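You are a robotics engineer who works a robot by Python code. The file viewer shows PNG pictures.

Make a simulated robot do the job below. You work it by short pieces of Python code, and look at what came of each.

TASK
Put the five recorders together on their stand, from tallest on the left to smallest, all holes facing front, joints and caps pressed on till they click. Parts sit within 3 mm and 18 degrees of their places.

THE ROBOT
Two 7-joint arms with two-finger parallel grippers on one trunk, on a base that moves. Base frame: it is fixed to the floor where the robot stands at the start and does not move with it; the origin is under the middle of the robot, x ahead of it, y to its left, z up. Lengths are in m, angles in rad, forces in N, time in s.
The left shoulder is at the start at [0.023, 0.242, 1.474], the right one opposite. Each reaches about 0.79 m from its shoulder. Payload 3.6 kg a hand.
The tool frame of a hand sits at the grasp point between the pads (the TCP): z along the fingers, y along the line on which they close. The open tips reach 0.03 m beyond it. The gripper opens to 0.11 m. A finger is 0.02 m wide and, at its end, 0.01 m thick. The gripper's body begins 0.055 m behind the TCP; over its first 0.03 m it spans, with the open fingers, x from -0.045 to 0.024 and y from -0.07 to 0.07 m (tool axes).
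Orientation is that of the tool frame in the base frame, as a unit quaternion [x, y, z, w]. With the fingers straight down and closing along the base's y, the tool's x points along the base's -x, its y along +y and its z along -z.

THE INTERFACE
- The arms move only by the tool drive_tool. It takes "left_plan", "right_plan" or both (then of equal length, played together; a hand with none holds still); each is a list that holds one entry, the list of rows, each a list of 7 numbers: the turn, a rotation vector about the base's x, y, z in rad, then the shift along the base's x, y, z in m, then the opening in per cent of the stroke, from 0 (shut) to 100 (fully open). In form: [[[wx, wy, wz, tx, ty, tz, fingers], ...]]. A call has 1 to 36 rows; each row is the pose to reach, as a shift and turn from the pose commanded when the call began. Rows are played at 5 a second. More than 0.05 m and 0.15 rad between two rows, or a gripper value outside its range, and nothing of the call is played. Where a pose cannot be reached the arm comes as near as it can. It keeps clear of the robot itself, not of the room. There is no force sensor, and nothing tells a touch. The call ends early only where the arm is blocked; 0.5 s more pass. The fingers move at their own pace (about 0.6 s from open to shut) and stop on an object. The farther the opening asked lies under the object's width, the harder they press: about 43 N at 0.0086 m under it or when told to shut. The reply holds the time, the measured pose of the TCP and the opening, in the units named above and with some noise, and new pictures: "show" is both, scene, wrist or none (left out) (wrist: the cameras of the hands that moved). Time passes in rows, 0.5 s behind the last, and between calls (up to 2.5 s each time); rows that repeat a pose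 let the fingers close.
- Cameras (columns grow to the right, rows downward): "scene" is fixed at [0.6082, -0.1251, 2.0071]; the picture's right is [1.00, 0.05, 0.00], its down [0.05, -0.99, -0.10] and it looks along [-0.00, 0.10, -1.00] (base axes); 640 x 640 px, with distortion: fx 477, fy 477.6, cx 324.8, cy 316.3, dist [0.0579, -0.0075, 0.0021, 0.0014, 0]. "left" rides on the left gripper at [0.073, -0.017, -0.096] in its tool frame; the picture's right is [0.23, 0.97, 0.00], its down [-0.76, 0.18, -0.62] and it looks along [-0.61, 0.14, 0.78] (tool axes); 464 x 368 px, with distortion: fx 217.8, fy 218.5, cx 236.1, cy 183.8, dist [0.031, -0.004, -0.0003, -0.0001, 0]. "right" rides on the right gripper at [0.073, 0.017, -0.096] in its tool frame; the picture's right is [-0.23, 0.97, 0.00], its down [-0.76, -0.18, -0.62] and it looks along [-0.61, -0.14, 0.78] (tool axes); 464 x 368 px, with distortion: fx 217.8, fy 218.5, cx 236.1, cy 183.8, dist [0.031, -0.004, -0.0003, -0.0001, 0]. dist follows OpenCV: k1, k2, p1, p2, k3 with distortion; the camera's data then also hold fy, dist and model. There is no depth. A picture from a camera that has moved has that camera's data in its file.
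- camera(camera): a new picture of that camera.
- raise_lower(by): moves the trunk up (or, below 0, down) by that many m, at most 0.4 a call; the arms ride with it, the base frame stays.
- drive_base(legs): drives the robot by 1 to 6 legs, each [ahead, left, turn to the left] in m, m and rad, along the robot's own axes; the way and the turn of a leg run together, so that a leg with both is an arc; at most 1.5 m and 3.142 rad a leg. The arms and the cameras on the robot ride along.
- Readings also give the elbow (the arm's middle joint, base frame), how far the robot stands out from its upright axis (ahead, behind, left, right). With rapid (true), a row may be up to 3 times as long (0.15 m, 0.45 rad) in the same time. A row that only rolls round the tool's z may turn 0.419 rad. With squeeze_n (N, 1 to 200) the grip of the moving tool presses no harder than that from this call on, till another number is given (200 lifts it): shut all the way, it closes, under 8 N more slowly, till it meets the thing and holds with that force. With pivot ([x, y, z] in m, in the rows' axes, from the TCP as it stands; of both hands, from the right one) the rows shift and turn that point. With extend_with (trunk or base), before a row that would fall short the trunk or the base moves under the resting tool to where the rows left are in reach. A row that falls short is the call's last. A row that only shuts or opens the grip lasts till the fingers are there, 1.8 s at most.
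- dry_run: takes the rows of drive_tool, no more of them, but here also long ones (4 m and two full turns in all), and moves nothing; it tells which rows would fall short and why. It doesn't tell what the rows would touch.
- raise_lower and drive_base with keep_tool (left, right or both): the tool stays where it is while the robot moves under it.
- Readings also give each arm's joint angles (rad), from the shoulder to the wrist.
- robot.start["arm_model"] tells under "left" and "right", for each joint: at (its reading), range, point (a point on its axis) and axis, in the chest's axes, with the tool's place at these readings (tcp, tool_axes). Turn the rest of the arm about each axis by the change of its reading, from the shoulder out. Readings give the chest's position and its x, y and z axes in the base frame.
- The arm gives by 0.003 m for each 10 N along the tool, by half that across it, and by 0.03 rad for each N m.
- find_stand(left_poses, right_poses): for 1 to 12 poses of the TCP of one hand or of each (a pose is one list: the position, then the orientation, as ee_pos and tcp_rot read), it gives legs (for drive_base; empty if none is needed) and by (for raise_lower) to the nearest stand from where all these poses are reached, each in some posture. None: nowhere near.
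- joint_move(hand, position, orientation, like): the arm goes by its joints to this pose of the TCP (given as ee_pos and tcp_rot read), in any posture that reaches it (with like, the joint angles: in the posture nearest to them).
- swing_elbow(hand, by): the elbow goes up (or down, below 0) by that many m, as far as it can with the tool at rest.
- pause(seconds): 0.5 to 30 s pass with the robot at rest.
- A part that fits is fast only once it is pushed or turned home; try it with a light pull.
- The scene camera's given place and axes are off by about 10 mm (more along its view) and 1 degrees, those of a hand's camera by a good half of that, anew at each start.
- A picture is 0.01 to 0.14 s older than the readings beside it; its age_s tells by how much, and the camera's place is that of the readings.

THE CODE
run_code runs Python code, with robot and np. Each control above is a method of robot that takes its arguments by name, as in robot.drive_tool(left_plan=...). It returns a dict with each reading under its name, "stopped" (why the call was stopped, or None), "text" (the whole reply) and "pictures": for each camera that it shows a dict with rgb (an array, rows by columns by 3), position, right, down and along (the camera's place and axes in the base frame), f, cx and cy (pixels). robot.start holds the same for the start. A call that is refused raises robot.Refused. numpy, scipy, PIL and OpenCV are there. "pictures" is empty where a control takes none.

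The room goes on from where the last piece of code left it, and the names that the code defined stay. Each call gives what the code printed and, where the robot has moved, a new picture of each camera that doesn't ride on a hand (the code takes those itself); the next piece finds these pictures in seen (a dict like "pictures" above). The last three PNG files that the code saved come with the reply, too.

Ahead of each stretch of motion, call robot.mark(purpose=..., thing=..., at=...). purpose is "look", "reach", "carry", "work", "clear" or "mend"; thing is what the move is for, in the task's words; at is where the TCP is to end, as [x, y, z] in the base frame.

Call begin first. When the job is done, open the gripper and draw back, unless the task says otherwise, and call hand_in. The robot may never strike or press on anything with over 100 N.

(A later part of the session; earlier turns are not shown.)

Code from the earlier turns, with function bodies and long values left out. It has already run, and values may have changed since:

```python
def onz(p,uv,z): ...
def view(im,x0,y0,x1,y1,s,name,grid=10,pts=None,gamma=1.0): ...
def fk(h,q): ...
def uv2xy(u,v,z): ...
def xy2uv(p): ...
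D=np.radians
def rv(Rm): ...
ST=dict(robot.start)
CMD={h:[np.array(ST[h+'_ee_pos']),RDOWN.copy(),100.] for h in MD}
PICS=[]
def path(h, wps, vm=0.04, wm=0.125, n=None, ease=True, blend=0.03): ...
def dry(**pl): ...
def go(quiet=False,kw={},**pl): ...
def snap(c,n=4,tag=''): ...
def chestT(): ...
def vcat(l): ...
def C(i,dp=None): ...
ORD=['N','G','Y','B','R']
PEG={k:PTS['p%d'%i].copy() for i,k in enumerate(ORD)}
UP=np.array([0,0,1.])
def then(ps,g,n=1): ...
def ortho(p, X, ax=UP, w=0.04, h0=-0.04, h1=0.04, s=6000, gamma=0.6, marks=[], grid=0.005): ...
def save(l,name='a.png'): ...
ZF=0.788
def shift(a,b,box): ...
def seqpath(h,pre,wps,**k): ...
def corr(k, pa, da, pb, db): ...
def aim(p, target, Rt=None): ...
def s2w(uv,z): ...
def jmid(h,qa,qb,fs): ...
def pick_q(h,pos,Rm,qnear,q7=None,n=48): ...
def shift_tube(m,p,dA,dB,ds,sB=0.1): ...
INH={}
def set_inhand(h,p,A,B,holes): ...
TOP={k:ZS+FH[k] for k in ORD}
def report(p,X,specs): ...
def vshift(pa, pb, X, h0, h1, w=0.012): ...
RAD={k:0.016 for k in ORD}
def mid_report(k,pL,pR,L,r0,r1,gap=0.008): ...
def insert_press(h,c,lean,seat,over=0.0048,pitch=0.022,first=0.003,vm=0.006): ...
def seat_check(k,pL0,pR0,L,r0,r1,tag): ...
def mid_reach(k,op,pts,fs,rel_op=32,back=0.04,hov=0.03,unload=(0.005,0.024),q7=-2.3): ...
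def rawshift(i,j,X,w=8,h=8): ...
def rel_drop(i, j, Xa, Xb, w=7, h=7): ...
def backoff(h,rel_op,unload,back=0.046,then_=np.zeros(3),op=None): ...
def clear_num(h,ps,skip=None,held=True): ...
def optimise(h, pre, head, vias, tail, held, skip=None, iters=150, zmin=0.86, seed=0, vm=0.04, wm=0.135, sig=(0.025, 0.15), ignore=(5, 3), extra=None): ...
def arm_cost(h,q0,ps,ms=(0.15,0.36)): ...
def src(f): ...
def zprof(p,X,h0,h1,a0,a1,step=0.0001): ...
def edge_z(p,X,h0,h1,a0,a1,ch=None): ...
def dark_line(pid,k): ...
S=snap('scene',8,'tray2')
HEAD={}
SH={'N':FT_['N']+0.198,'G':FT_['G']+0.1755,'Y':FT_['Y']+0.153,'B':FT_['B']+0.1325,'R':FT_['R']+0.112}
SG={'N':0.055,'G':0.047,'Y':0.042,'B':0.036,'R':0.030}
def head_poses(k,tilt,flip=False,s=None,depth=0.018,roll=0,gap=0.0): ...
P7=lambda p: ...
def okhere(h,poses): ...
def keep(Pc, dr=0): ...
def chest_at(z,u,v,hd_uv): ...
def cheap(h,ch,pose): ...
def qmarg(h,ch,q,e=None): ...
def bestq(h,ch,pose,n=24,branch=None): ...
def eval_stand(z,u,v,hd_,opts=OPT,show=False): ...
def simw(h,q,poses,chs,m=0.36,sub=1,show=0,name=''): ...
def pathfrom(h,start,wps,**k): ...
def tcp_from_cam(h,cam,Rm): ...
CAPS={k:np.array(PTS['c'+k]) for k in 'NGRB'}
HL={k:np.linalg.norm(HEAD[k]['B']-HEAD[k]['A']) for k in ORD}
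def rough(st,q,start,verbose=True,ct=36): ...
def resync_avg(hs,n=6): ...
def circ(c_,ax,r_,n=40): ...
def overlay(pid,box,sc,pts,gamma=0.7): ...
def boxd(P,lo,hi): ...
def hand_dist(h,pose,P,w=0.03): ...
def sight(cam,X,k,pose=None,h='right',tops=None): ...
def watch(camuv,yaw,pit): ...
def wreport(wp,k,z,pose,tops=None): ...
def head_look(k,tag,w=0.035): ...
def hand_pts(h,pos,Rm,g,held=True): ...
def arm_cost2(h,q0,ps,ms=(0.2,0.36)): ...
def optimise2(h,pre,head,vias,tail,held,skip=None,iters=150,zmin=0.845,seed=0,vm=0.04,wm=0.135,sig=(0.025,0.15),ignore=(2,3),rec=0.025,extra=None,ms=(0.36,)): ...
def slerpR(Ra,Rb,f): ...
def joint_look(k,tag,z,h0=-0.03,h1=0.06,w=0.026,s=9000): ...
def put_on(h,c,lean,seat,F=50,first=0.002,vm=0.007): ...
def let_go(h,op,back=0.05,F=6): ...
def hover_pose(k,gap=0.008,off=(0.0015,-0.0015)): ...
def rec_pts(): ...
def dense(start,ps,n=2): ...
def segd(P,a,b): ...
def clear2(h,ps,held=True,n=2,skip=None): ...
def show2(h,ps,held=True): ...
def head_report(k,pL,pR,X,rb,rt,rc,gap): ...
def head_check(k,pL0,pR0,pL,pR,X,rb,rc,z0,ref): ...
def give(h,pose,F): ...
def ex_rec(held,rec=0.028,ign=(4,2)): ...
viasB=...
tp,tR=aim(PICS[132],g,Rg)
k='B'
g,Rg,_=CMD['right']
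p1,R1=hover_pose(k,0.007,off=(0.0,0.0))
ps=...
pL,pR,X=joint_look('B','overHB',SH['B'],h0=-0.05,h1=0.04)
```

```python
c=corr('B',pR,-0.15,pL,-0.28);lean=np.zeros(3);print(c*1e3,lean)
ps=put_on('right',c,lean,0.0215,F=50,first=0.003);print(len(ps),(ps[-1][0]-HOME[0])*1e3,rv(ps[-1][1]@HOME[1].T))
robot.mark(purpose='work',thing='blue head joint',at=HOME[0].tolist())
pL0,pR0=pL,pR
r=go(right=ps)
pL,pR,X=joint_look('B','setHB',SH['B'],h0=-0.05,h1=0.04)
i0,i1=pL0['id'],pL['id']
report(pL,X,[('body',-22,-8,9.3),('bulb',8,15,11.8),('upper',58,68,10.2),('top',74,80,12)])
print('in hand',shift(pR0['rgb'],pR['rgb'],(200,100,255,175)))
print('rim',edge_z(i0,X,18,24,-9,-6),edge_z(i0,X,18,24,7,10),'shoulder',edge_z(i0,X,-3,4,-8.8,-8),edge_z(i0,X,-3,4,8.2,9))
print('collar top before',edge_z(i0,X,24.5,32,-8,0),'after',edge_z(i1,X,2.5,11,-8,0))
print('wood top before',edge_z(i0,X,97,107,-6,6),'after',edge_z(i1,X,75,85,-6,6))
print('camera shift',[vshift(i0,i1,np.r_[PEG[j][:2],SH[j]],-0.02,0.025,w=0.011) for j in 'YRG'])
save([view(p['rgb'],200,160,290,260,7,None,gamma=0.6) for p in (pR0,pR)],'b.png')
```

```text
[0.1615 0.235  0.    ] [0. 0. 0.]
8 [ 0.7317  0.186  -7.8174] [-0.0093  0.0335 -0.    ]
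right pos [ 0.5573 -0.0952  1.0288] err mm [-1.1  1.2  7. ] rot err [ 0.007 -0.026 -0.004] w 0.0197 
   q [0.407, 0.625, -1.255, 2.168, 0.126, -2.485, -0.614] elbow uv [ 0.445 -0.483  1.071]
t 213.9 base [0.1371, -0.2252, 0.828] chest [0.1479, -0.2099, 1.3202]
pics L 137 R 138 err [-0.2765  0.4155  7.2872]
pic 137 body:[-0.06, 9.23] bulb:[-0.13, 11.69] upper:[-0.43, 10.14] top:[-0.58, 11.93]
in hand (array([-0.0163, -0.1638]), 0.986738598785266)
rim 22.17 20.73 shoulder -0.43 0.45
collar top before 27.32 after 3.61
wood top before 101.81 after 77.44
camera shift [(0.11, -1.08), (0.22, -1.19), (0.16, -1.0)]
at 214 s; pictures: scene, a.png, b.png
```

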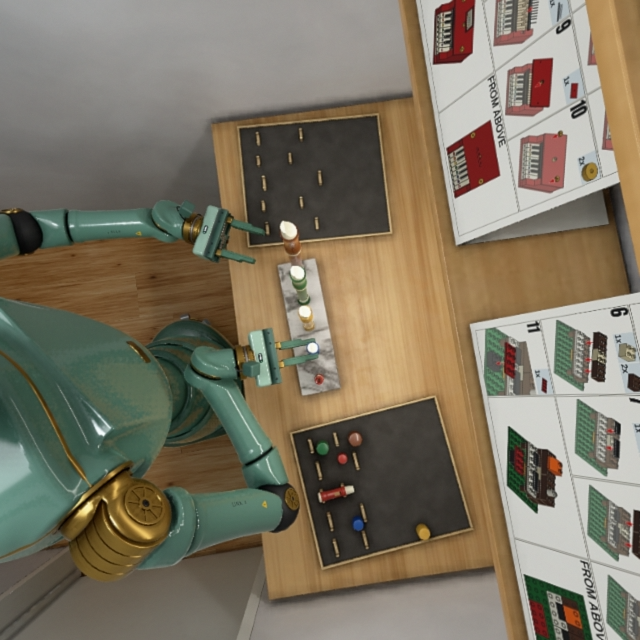

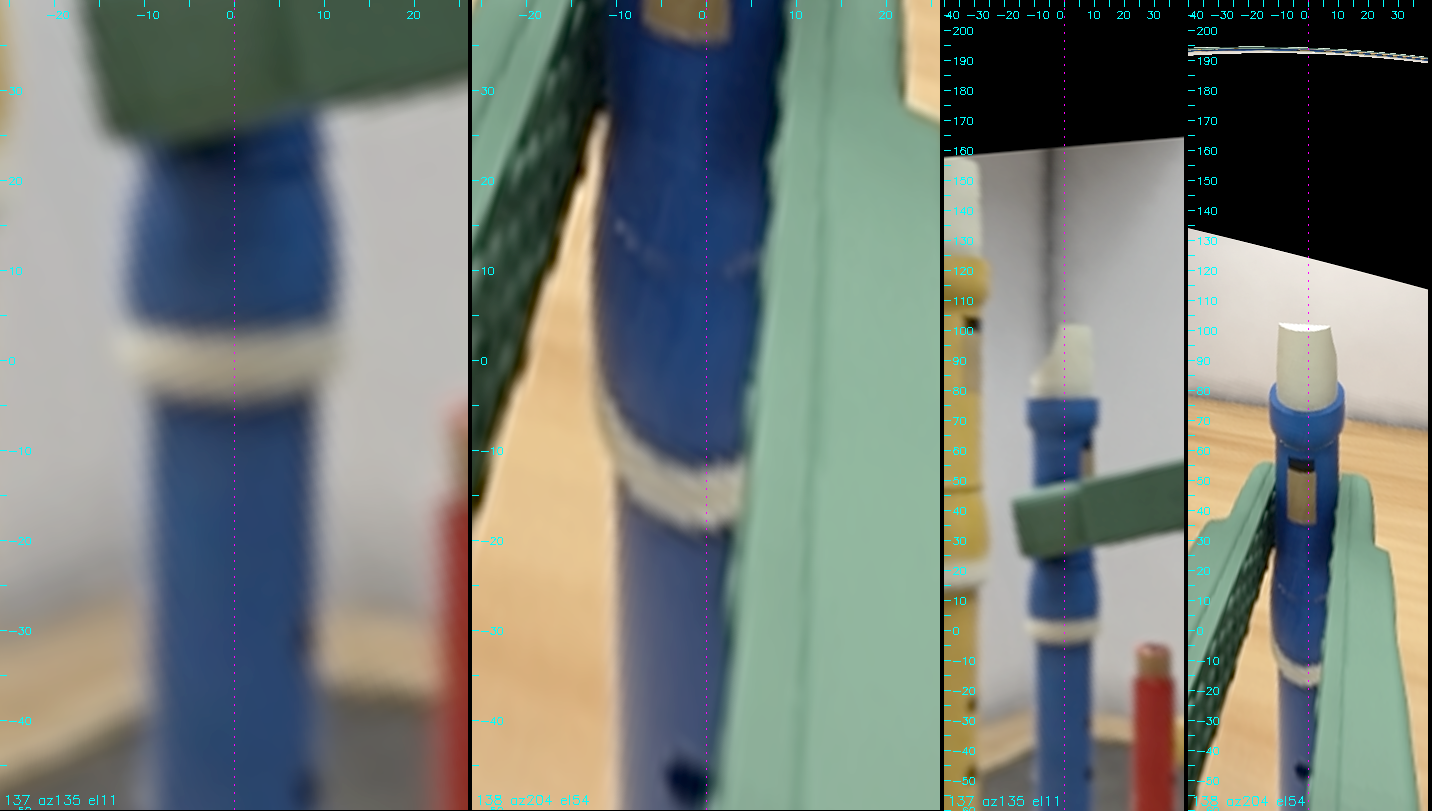

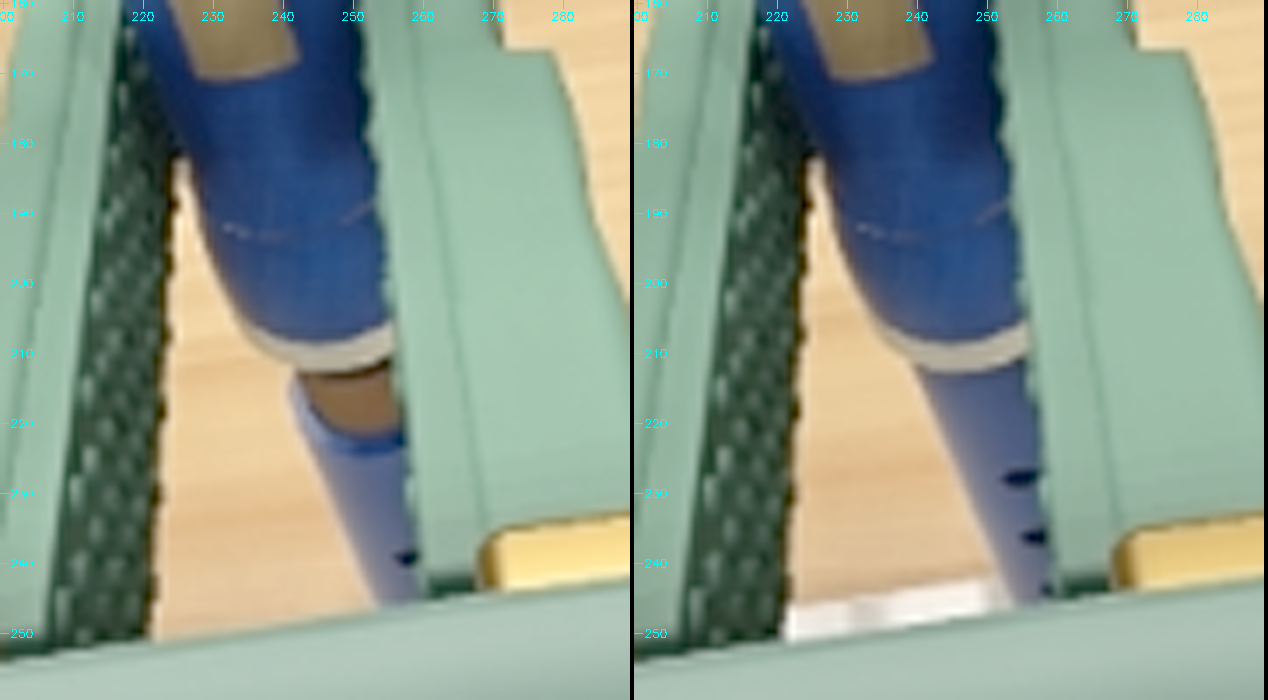

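```python
HOME[0][2]-=0.0008
pre,a=let_go('right',32);INH_last=INH['right'];INH['right']=None
TOP['B']=SH['B']+HL['B'];RAD['B']=0.0128
m=HEAD['R']
save([ortho(C(i),m['A'],m['B']-m['A'],w=0.03,h0=-0.015,h1=HL['R']+0.012,s=6000) for i in (108,111,113,S['id'])])
SG['R']=0.0335
(g,Rg),(pB,RB)=head_poses('R',D(-12),True,depth=0.020)
qn=np.array(ST['right_joint angles']);qb=pick_q('right',g+UP*0.04,Rg,qn,0.6);print(qb,bestq('right',chestT(),(pB+UP*0.02,RB)))
Rs=jmid('right',qn,qb,[0.25,0.5,0.75])
vias=[[uv2xy(0.50,-0.32,1.03),Rs[0],34],[uv2xy(0.56,-0.42,0.99),Rs[1],35],[uv2xy(0.57,-0.50,0.93),Rs[2],35]]
ps=optimise2('right',pre,[a],vias,[(g+UP*0.04,Rg,35)],False,iters=300,ignore=(2,3),rec=0.02,extra=ex_rec(False,0.028,(6,1)),wm=0.14)
show2('right',ps,False);Q,_=simw('right',ST['right_joint angles'],ps,chestT(),show=4);print('low',np.round(clear_num('right',ps,held=False)[:,0],3))
r=dry(right=ps) if len(ps)<=36 else print(len(ps))
```

```text
[-0.7593  0.6406  0.4734  1.9558  1.0902 -1.3713  0.8464] (np.float64(0.10639346511088829), array([-0.2076,  0.5017, -0.6966,  1.939 , -1.1035, -1.6923,  2.2854]), 'keep')
cost 12.19 -> 1.62
   m0.15 j 0.033 fold 0.062 reach 0.267 keep 0.011 wall 0.049 tab 0.161 sing 0.057 err 0.000 dq 0.13 q [-0.57  0.37  0.62  1.96  1.07 -1.63  0.66]
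   m0.36 j 0.042 fold 0.062 reach 0.267 keep 0.011 wall 0.067 tab 0.159 sing 0.064 err 0.000 dq 0.13 q [-0.52  0.3   0.67  1.96  1.06 -1.69  0.61]
  vias [[0.488, -0.345, 0.938], [0.598, -0.436, 0.95], [0.588, -0.46, 0.93]]
B-12 B-7 B4 B4 B11 B25 B27 R29 R28 R40 R48 R54 R58 R45 R35 R33 R37 R47 R59 R63 R69 R76 R76 R79 R85 R95 R109 R126 R144 R164 R185 R200
forearm min 0.094
    0 [ 0.41  0.62 -1.26  2.16  0.12 -2.48 -0.61] elb [ 0.44 -0.48  1.07]
    4 [ 0.28  0.55 -1.26  2.23  0.02 -2.59 -0.62] elb [ 0.41 -0.49  1.05]
    8 [-0.03  0.74 -1.18  2.01 -0.24 -2.46 -0.16] elb [ 0.37 -0.57  1.07]
   12 [-0.17  0.71 -0.85  2.05 -0.11 -2.39  0.14] elb [ 0.35 -0.59  1.07]
   16 [-0.26  0.66 -0.48  2.15  0.13 -2.28  0.31] elb [ 0.33 -0.59  1.07]
   20 [-0.3   0.59 -0.08  2.2   0.45 -2.15  0.4 ] elb [ 0.32 -0.59  1.07]
   24 [-0.37  0.45  0.21  2.16  0.61 -2.03  0.57] elb [ 0.28 -0.58  1.05]
   28 [-0.48  0.35  0.52  2.06  0.88 -1.81  0.63] elb [ 0.24 -0.59  1.06]
   31 [-0.52  0.3   0.67  1.96  1.06 -1.69  0.61] elb [ 0.22 -0.59  1.06]
low [0.995 0.995 0.995 0.999 1.    0.978 0.952 0.926 0.901 0.888 0.886 0.886 0.887 0.89  0.893 0.898 0.904 0.905 0.905 0.905 0.906 0.906 0.9   0.893 0.884 0.875
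 0.866 0.858 0.85  0.843 0.837 0.834]
dry: every row is in reach
at 214 s; pictures: scene, a.png
```

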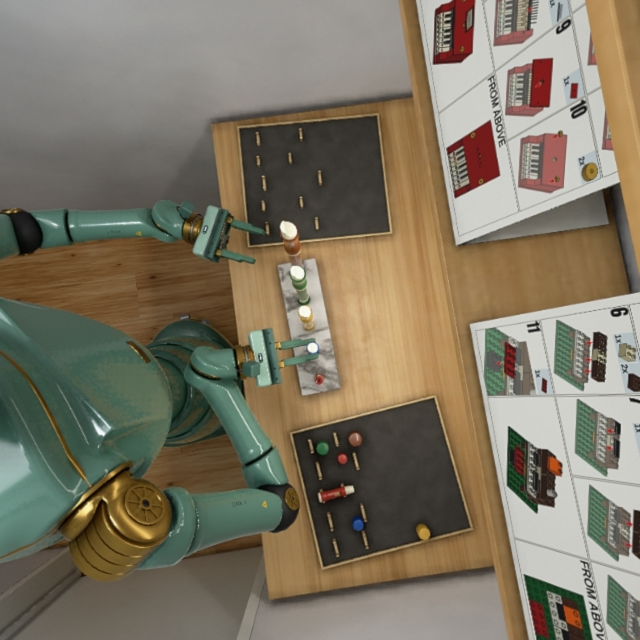

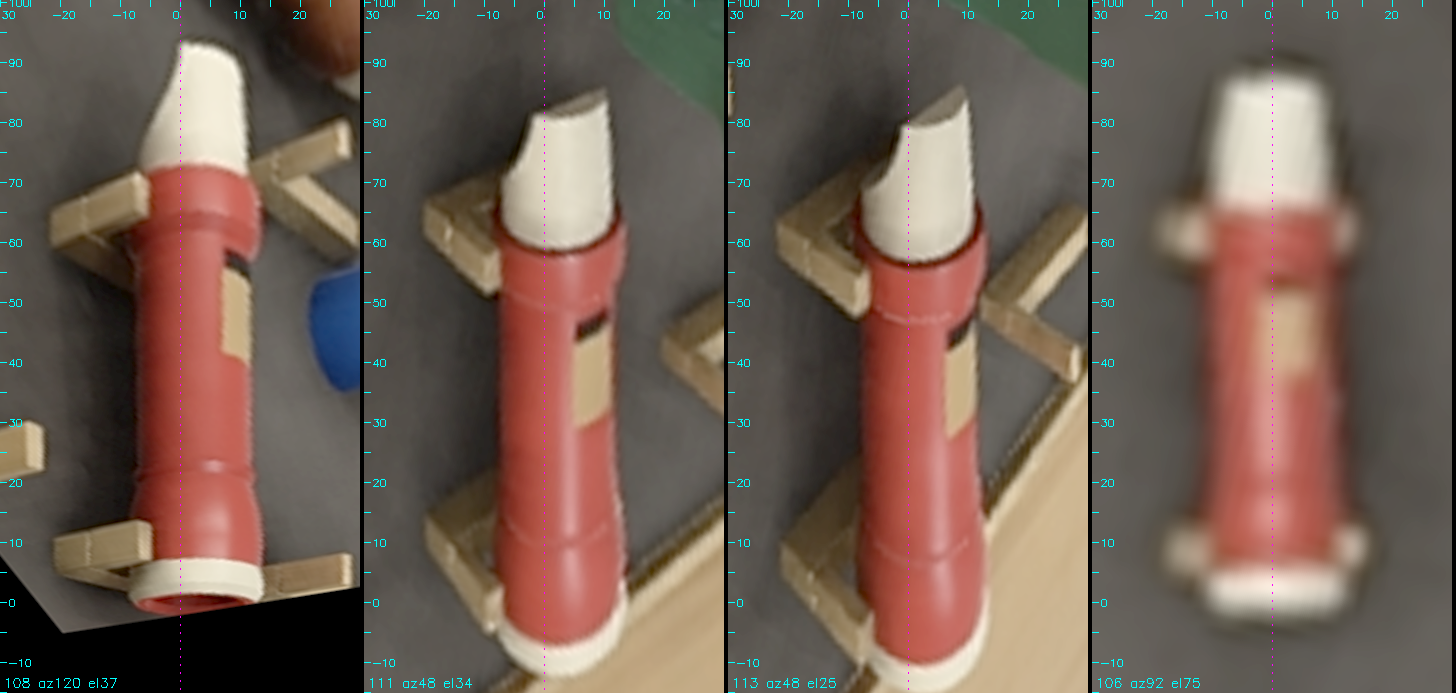

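```python
HEAD['R']['A'][2]=HEAD['R']['B'][2]=0.8088
(g,Rg),_=head_poses('R',D(-12),True,depth=0.018)
ps=seqpath('right',pre,[a]+LASTV+[(g+UP*0.04,Rg,35)],vm=0.04,wm=0.14,blend=0.018)
show2('right',ps,False);r=dry(right=ps)
if 'every row is in reach' in r['text']:
    robot.mark(purpose='clear',thing='blue head joint',at=a[0].tolist())
    r=go(right=ps[:2])
    robot.mark(purpose='reach',thing='red head joint',at=g.tolist())
    r=go(right=ps[3:])
    pR=head_look('R','preHR');pL=snap('left',6,'afterHB');X=np.r_[PEG['B'][:2],SH['B']]
    report(pL,X,[('body',-42,-28,9.1),('body',-22,-8,9.3),('bulb',8,15,11.8),('upper',30,45,10.1),('top',72,78,12)])
    save([view(pL['rgb'],200,0,464,300,2.5,None,grid=40,gamma=0.7),ortho(C(pL),np.r_[PEG['R'][:2],SH['R']],w=0.025,h0=-0.03,h1=0.04,s=8000)],'b.png')
```

```text
B-12 B-7 B4 B4 B11 B25 B27 R29 R28 R40 R48 R54 R58 R45 R35 R33 R37 R47 R59 R63 R69 R76 R76 R79 R85 R95 R109 R126 R144 R164 R185 R200
forearm min 0.094
dry: every row is in reach
right pos [ 0.557  -0.0964  1.0271] err mm [-0.8  0.2 -0.7] rot err [-0.001  0.    -0.004] w 0.0346 
   q [0.401, 0.62, -1.257, 2.166, 0.117, -2.492, -0.613] elbow uv [ 0.446 -0.48   1.066]
t 214.7 base [0.1371, -0.2252, 0.828] chest [0.1488, -0.2088, 1.3199]
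right pos [ 0.6405 -0.4306  0.8643] err mm [ 0.7  0.7 -2.1] rot err [0.002 0.001 0.003] w 0.0379 
   q [-0.478, 0.258, 0.703, 1.957, 1.054, -1.742, 0.574] elbow uv [ 0.221 -0.575  1.048]
t 220.8 base [0.1371, -0.2252, 0.828] chest [0.1492, -0.2087, 1.3196]
pic 139 [ 0.9829  1.4098 -1.2448]
pic 140 body:[0.64, 8.92] body:[0.65, 9.17] bulb:[0.66, 11.71] upper:[0.73, 9.97] top:[0.73, 11.93]
at 221 s; pictures: scene, a.png, b.png
```

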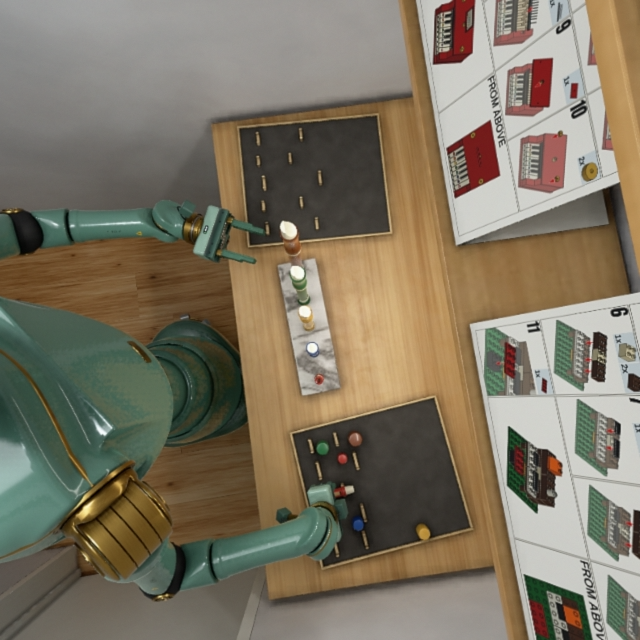

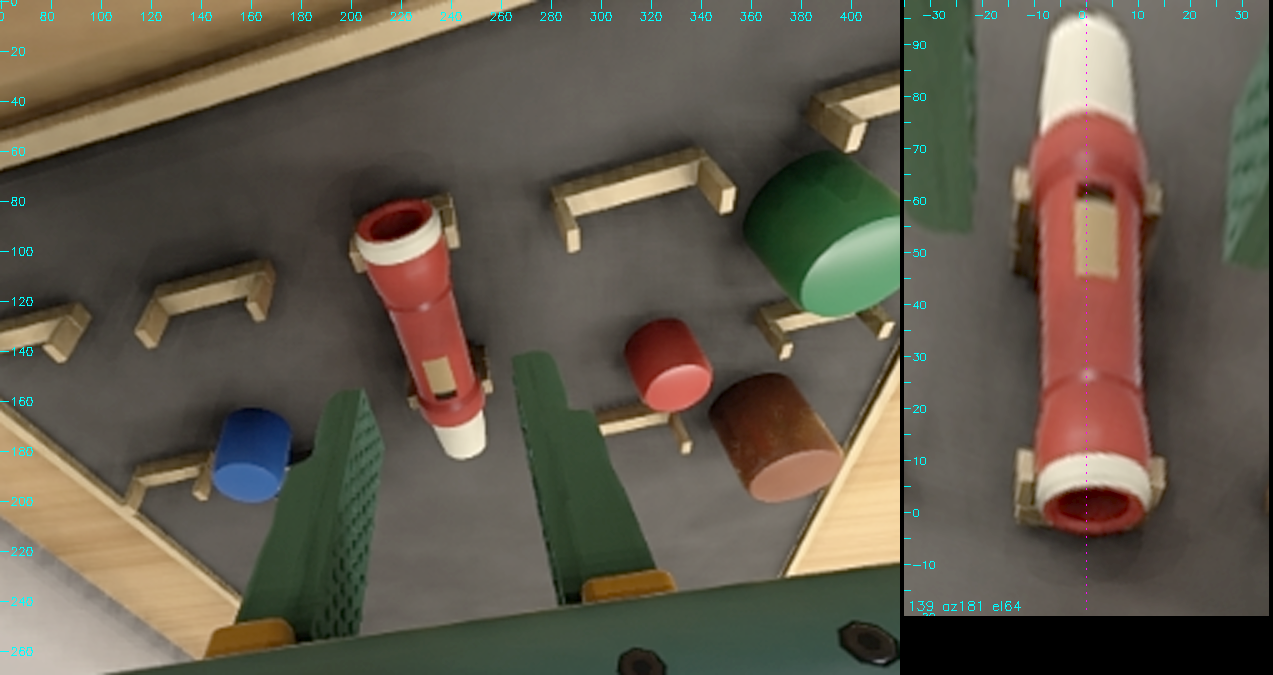

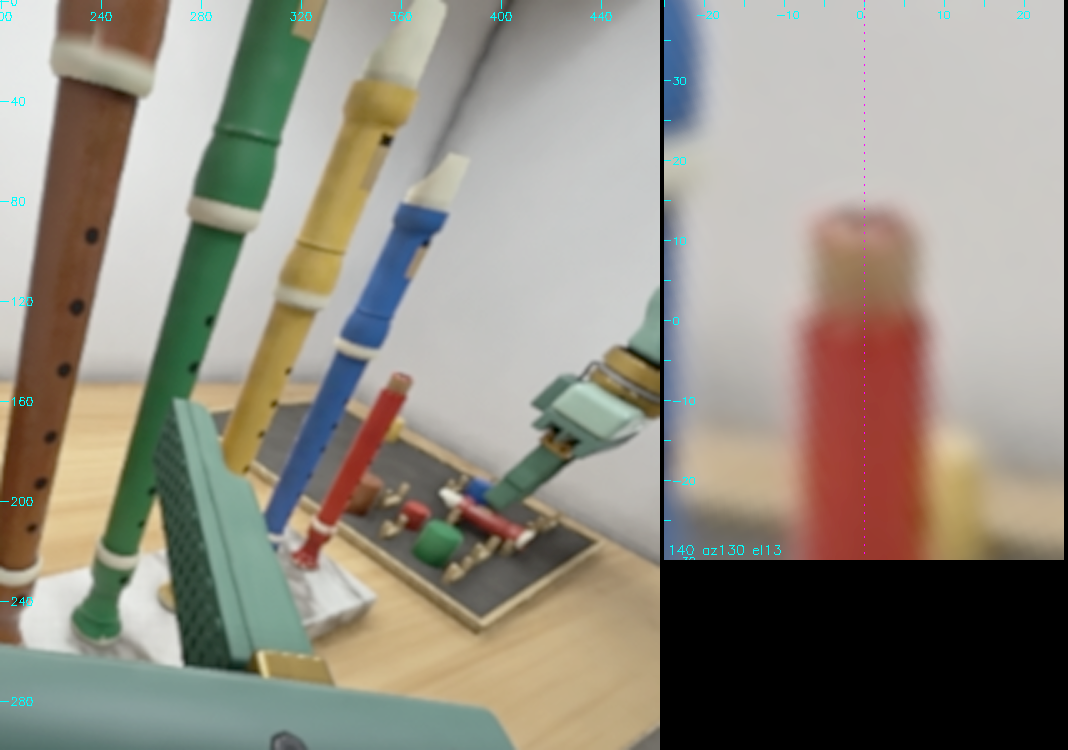

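```python
shift_tube(HEAD['R'],139,1.4,0.05,0.5)
(g,Rg),_=head_poses('R',D(-12),True,depth=0.018)
tp,tR=aim(PICS[139],g,Rg);print(tp-CMD['right'][0],np.degrees(rv(tR@CMD['right'][1].T)))
print('tip z',min((g+Rg@np.array([x,0,0.03]))[2] for x in (-.01,.01)))
robot.mark(purpose='reach',thing='red head joint',at=tp.tolist())
r=go(right=then(path('right',[(tp,tR,35)],vm=0.02),0,1))
pR=head_look('R','gripHR')
```

```text
[-0.0005 -0.0023 -0.0389] [-0.3243 -0.0445  0.6804]
tip z 0.7951205812618084
right pos [ 0.6403 -0.4333  0.8268] err mm [ 0.9  0.3 -0.7] rot err [-0.002  0.003  0.001] w 0.0173 
   q [-0.459, 0.243, 0.661, 1.834, 0.953, -1.593, 0.469] elbow uv [ 0.225 -0.562  1.045]
t 222.5 base [0.1371, -0.2252, 0.828] chest [0.1492, -0.2087, 1.3196]
pic 141 [ 0.938   1.0108 -0.7748]
at 223 s; pictures: scene, a.png
```

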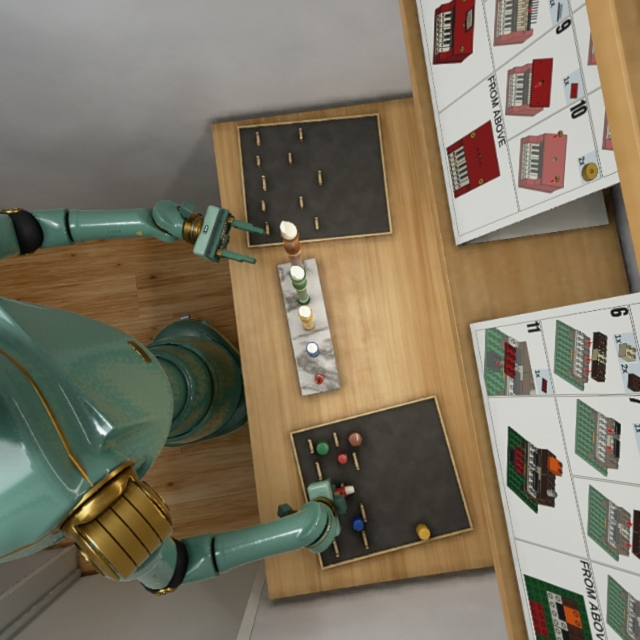

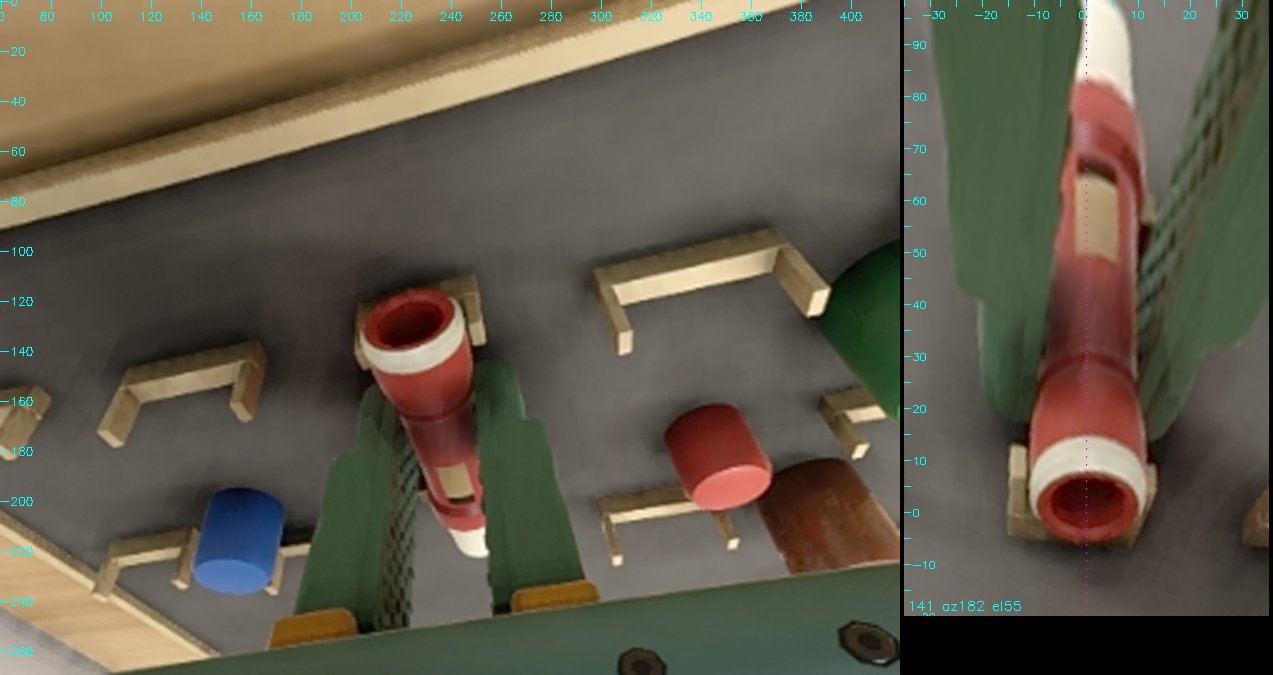

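```python
shift_tube(HEAD['R'],141,0.4,0.2,0.9)
set_inhand('right',pR,HEAD['R']['A'],HEAD['R']['B'],UP);INH['right']['r']=0.0115
k='R';g,Rg,_=CMD['right'];p1,R1=hover_pose(k,0.0085,off=(0.0003,-0.001));print(xy2uv(p1))
vias=[[uv2xy(0.56,-0.47,0.92),slerpR(Rg,R1,0.35),0],[uv2xy(0.54,-0.35,1.0),slerpR(Rg,R1,0.85),0]]
ps=optimise2('right',[],[(g+UP*0.04,Rg,0)],vias,[(p1+UP*0.018,R1,0),(p1,R1,0)],True,iters=220,ignore=(2,3),rec=0.015,extra=ex_rec(True,0.025,(2,4)))
for x in ps:x[2]=0
show2('right',ps);print('low',np.round(clear_num('right',ps)[:,0],3));Q,_=simw('right',ST['right_joint angles'],ps,chestT(),show=4);r=dry(right=ps)
wreport(CMD['left'],'R',SH['R']+0.01,(p1,R1));print(np.round([xy2uv(x[0]) for x in ps[:4]],4))
```

```text
{'A': array([ 0.0317, -0.0003,  0.0113]), 'ax': array([-0.9785,  0.0024,  0.2063]), 'holes': array([-0.2063, -0.0077, -0.9785]), 'L': np.float64(0.0883888172450216)}
[ 0.5387 -0.2671  1.006 ]
cost 22.74 -> 1.80
   m0.15 j -0.050 fold 0.091 reach 0.255 keep -0.037 wall 0.083 tab 0.153 sing -0.013 err 0.080 dq 0.40 q [-0.38 -0.4   0.38  1.95  2.86 -0.6  -3.  ]
   m0.36 j 0.042 fold 0.091 reach 0.255 keep 0.040 wall 0.083 tab 0.145 sing -0.050 err 0.000 dq 0.25 q [-0.47 -0.1  -0.12  1.94  0.72  0.88 -1.35]
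  vias [[0.582, -0.389, 0.958], [0.593, -0.406, 0.978]]
R207 R202 R189 R176 R164 R153 R137 R119 R102 R86 R84 R86 R93 R94 R86 R60 R34 R18 R17 R8
forearm min 0.136
low [0.814 0.839 0.848 0.857 0.866 0.875 0.885 0.895 0.891 0.887 0.886 0.886 0.887 0.887 0.886 0.891 0.894 0.898 0.895 0.883]
    0 [-0.48  0.25  0.68  1.9   1.   -1.66  0.51] elb [ 0.22 -0.57  1.05]
    4 [-0.53  0.06  0.75  2.12  1.02 -1.28  0.28] elb [ 0.17 -0.54  1.05]
    8 [-0.56 -0.08  0.63  2.11  1.25 -0.65 -0.29] elb [ 0.13 -0.51  1.05]
   12 [-0.58 -0.07  0.5   2.09  1.45 -0.23 -1.02] elb [ 0.13 -0.51  1.05]
   16 [-0.58 -0.05  0.1   2.09  1.    0.48 -1.29] elb [ 0.13 -0.5   1.05]
   19 [-0.47 -0.1  -0.12  1.94  0.72  0.88 -1.35] elb [ 0.14 -0.47  1.04]
dry: every row is in reach
R range 0.43 dir -61 el -12 px [[350, 171], [362, 150], [389, 101]] sight (np.float64(0.017), np.float64(0.018)) hands 0.214 rec 0.068
[[ 0.5468 -0.5457  0.8453]
 [ 0.5484 -0.5386  0.8712]
 [ 0.5523 -0.5208  0.8818]
 [ 0.5563 -0.5028  0.8921]]
at 223 s; pictures: scene
```

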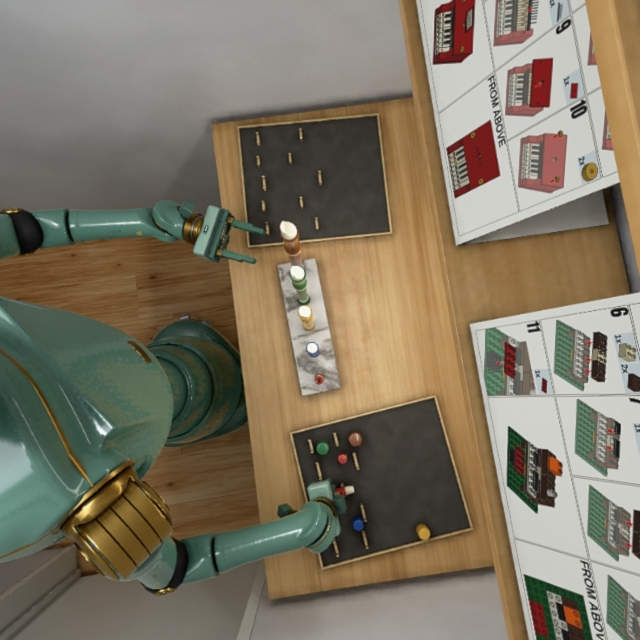

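```python
qn=np.array(ST['right_joint angles']);qb=pick_q('right',p1+UP*0.018,R1,qn,2.2);print(qb)
Rs=jmid('right',qn,qb,[0.35,0.7]);c_,C_=chestT();print([np.round(xy2uv(C_@fk('right',qn+(qb-qn)*f)[0]+c_),3) for f in (0.35,0.7)])
vias=[[uv2xy(0.56,-0.50,0.91),Rs[0],0],[uv2xy(0.55,-0.40,0.99),Rs[1],0]]
ps=optimise2('right',[],[(g+UP*0.04,Rg,0)],vias,[(p1+UP*0.018,R1,0),(p1,R1,0)],True,iters=200,ignore=(2,3),rec=0.015,extra=ex_rec(True,0.025,(2,4)),ms=(0.15,0.36))
for x in ps:x[2]=0
show2('right',ps);print('low',np.round(clear_num('right',ps)[:,0],3));Q,_=simw('right',ST['right_joint angles'],ps,chestT(),show=4);r=dry(right=ps)
```

```text
[-0.4729 -0.062  -0.1536  2.011  -1.8612 -0.8817  2.1475]
[array([ 0.563, -0.535,  0.836]), array([ 0.581, -0.42 ,  0.924])]
cost 0.74 -> 0.69
   m0.15 j 0.061 fold 0.023 reach 0.255 keep 0.061 wall 0.084 tab 0.142 sing 0.127 err 0.000 dq 0.26 q [-0.45 -0.   -0.19  1.94 -1.81 -0.98  2.2 ]
   m0.36 j 0.063 fold 0.023 reach 0.255 keep 0.063 wall 0.084 tab 0.142 sing 0.129 err 0.000 dq 0.26 q [-0.45  0.   -0.2   1.94 -1.8  -0.99  2.2 ]
  vias [[0.571, -0.469, 0.945], [0.579, -0.439, 0.977]]
R207 R197 R170 R145 R129 R123 R117 R112 R107 R101 R95 R84 R61 R45 R35 R19 R18 R8
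forearm min 0.137
low [0.813 0.845 0.87  0.896 0.913 0.916 0.919 0.922 0.926 0.915 0.904 0.898 0.899 0.902 0.903 0.902 0.895 0.883]
    0 [-0.48  0.25  0.68  1.89  1.   -1.65  0.51] elb [ 0.22 -0.57  1.05]
    4 [-0.37  0.2   0.53  2.29  0.78 -1.94  0.89] elb [ 0.23 -0.54  1.03]
    8 [-0.55  0.1   0.3   2.33 -0.09 -1.28  0.96] elb [ 0.17 -0.54  1.05]
   12 [-0.57 -0.05  0.12  2.19 -1.09 -0.85  1.44] elb [ 0.13 -0.5   1.05]
   16 [-0.46 -0.   -0.19  1.99 -1.78 -0.96  2.15] elb [ 0.16 -0.49  1.03]
   17 [-0.45  0.   -0.2   1.94 -1.8  -0.99  2.2 ] elb [ 0.16 -0.49  1.03]
dry: every row is in reach
at 223 s; pictures: scene
```

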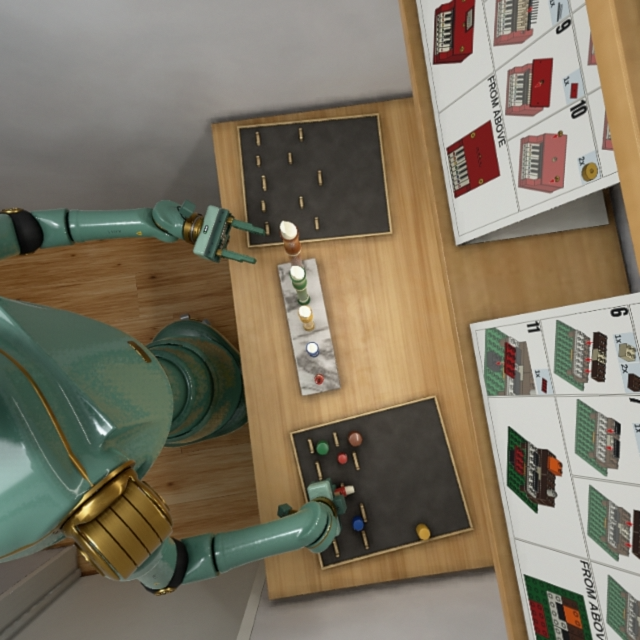

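```python
robot.mark(purpose='carry',thing='red head joint',at=p1.tolist())
r=go(right=ps)
pL,pR,X=joint_look('R','overHR',SH['R'])
head_report('R',pL,pR,X,8.2,6.6,10.7,6)
```

```text
right pos [ 0.5813 -0.1608  1.0049] err mm [ 2.1  0.6 -1.1] rot err [-0.001 -0.001  0.006] w 0.0173 
   q [-0.442, 0.023, -0.208, 1.936, -1.78, -1.002, 2.203] elbow uv [ 0.171 -0.488  1.034]
t 226.5 base [0.1371, -0.2252, 0.828] chest [0.1484, -0.2088, 1.3201]
pics L 142 R 143 err [1.6706 0.9553 0.2791]
pic 142 body:[0.47, 7.88] tenon:[0.43, 6.53] collar:[-0.4, 8.95] bulb:[-1.48, 9.98] upper:[-1.18, 8.7]
pic 143 tenon:[-0.21, 6.93] collar:[-0.74, 10.53]
at 227 s; pictures: scene, a.png
```

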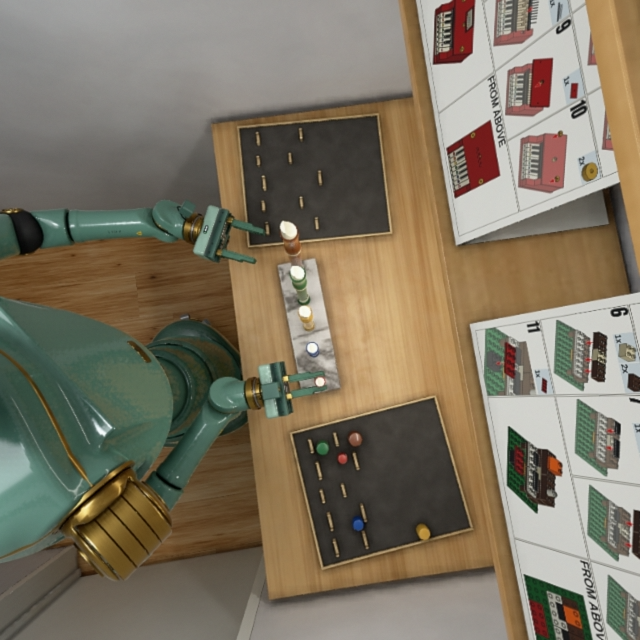

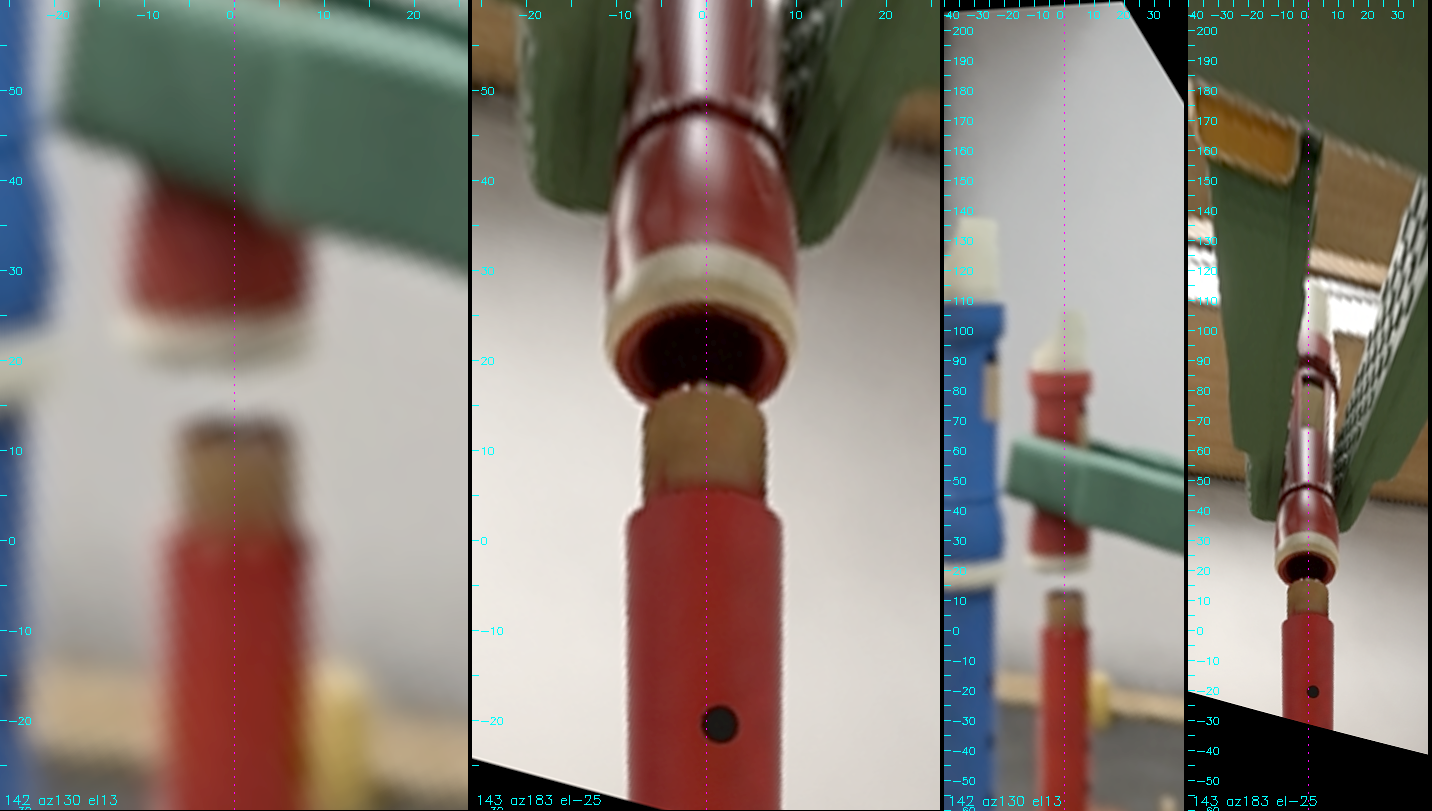

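```python
c=corr('R',pR,0.45,pL,1.9);lean=np.zeros(3);print(c*1e3,lean)
ps=put_on('right',c,lean,0.0203,F=51,first=0.003,vm=0.006);print(len(ps),(ps[-1][0]-HOME[0])*1e3,rv(ps[-1][1]@HOME[1].T))
robot.mark(purpose='work',thing='red head joint',at=HOME[0].tolist())
pL0,pR0=pL,pR
r=go(right=ps)
pL,pR,X=joint_look('R','setHR',SH['R'])
head_check('R',pL0,pR0,pL,pR,X,8.1,10.4,19.5,'BY')
print('wood top before',edge_z(pL0['id'],X,82,91,-6,6),'after',edge_z(pL['id'],X,60,70,-6,6))
```

```text
[-2.005  -0.5647  0.    ] [0. 0. 0.]
8 [-0.7504 -0.1819 -7.9756] [-0.006   0.0263 -0.    ]
right pos [ 0.5764 -0.1602  0.985 ] err mm [-0.1  2.   7.3] rot err [ 0.004 -0.033 -0.003] w 0.0173 
   q [-0.424, 0.026, -0.216, 1.85, -1.805, -1.058, 2.29] elbow uv [ 0.176 -0.487  1.027]
t 228.4 base [0.1371, -0.2252, 0.828] chest [0.1469, -0.209, 1.3211]
pics L 144 R 145 err [1.1824 1.6138 8.282 ]
pic 144 body:[1.69, 7.93] bulb:[1.78, 9.98] upper:[2.03, 8.77]
in hand (array([0.0879, 0.3702]), 0.9473739954936542)
rim 18.64 19.74 shoulder 0.87 0.93
collar top before 24.89 after 3.58
camera shift [(1.0, -0.82), (1.09, -0.86)]
wood top before 86.08 after 64.04
at 228 s; pictures: scene, a.png, b.png
```

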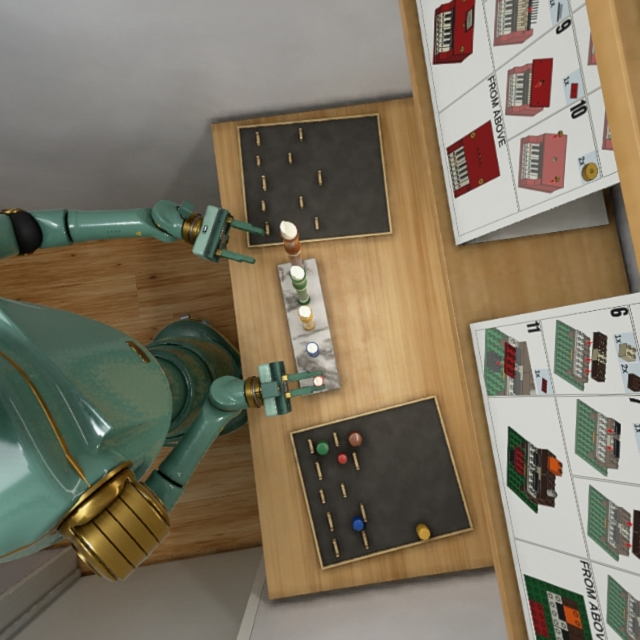

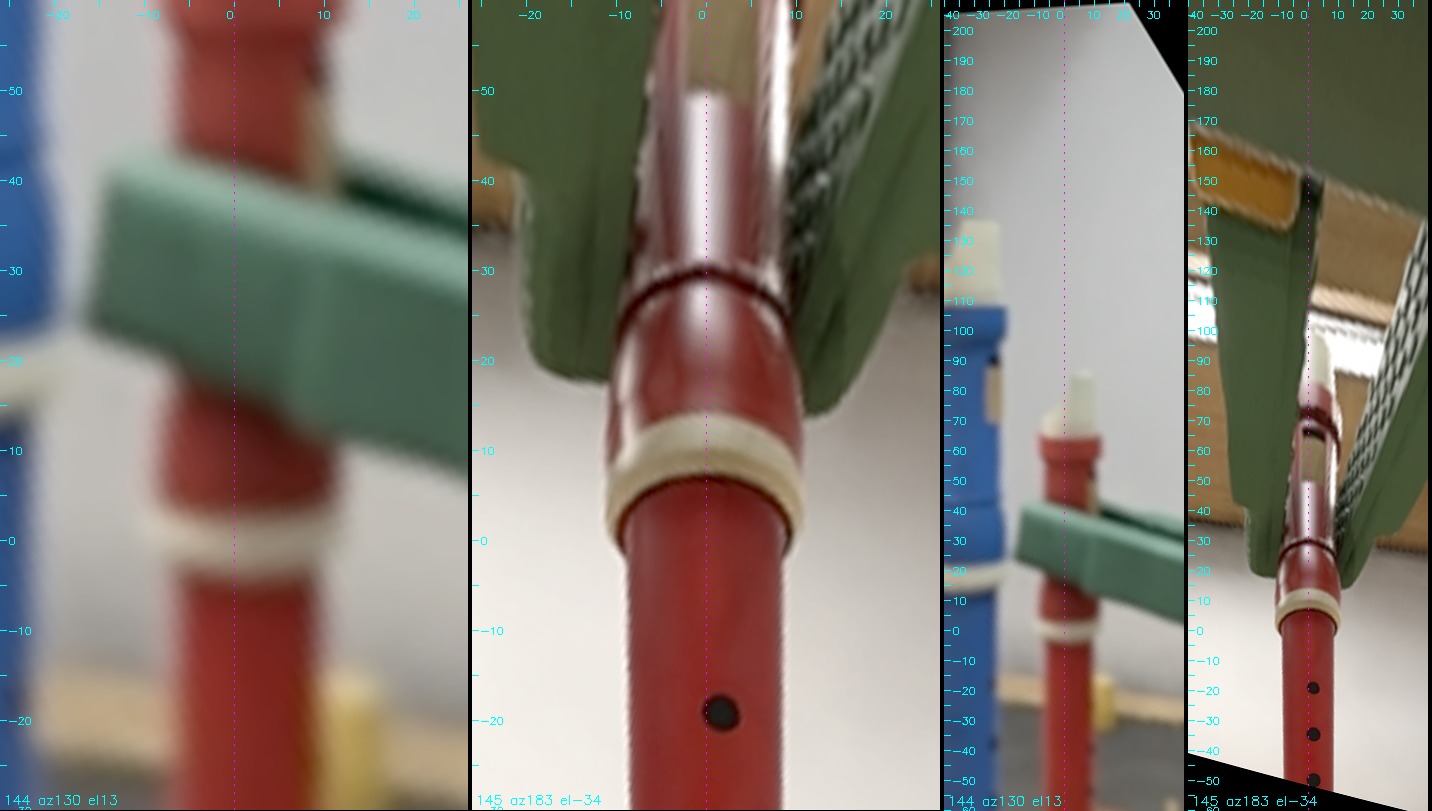

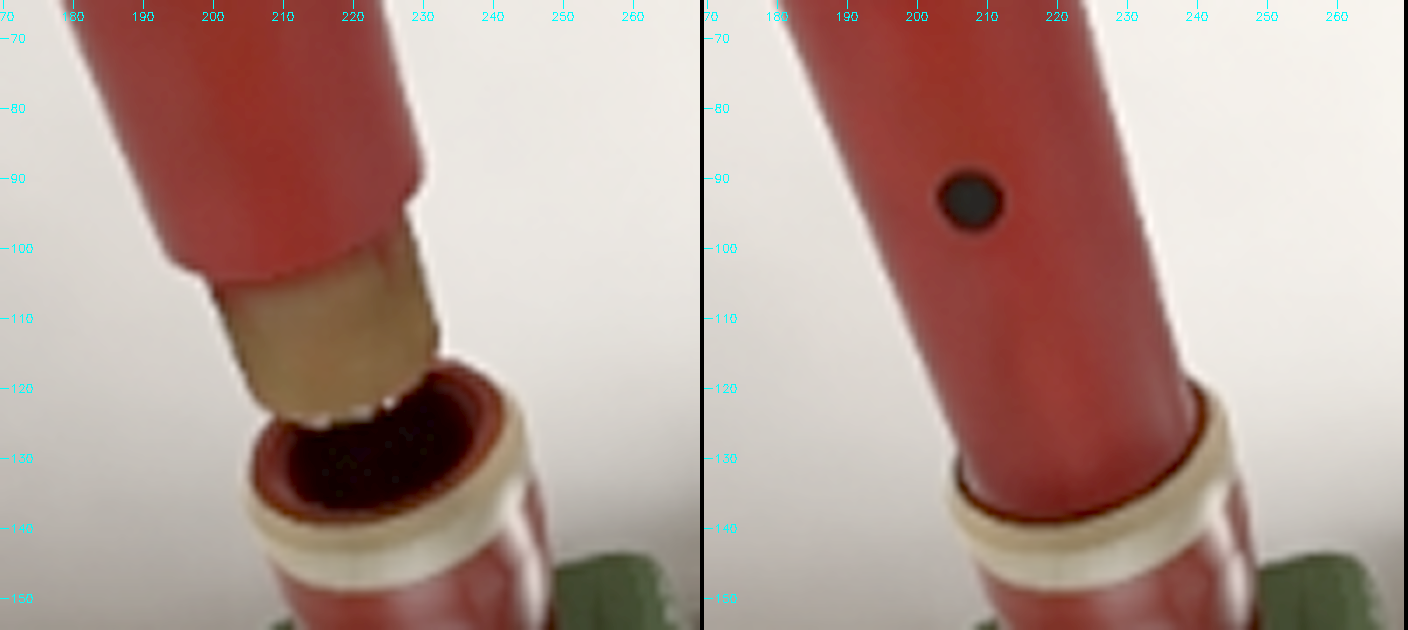

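```python
S2=snap('scene',8,'tray3');SC=C(S2)
cr_px=[((309,439),(312,452.5)),((334,432.5),(337,445.5)),((317,461.5),(320,479)),((354,452.5),(357.5,469)),((321,489),(323.5,502)),((342,483),(344.5,496)),((328.5,512),(331.5,530)),((361.5,503),(365,521)),((334,538.5),(337.5,556)),((363.5,531),(367,548))]
CRAD=[[np.ravel(onz(SC,(q[0]-0.5,q[1]-0.5),0.803)) for q in c_] for c_ in cr_px]
for c_ in CRAD: print(np.round(xy2uv(np.array(c_))[:,:2]*1e3).astype(int).tolist(),end=' ')
CR={'N':0.016,'G':0.0147,'Y':0.0133,'B':0.012,'R':0.0107}
def cap_pts(k): return [circ(CAPS[k],UP,CR[k]),circ(np.r_[CAPS[k][:2],ZF],UP,CR[k])]
pts=sum([cap_pts(k) for k in ORD],[])+[np.linspace(np.r_[e[:2],ZF],np.r_[e[:2],0.812],9) for c_ in CRAD for e in c_]
save(vcat([overlay(141,(90,80,464,260),3.6,pts),overlay(139,(90,20,464,220),3.6,pts)]))
save([overlay(127,(80,170,170,250),6,pts),overlay(113,(310,190,400,260),6,pts),overlay(S2['id'],(405,515,440,548),12,pts)],'b.png')
```

```text
[[512, -408], [515, -441]] [[575, -401], [578, -433]] [[524, -464], [526, -505]] [[617, -455], [620, -494]] [[525, -529], [527, -559]] [[578, -522], [580, -552]] [[536, -584], [538, -625]] [[618, -574], [621, -616]] [[541, -645], [544, -684]] [[614, -637], [616, -676]]
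at 228 s; pictures: a.png, b.png
```

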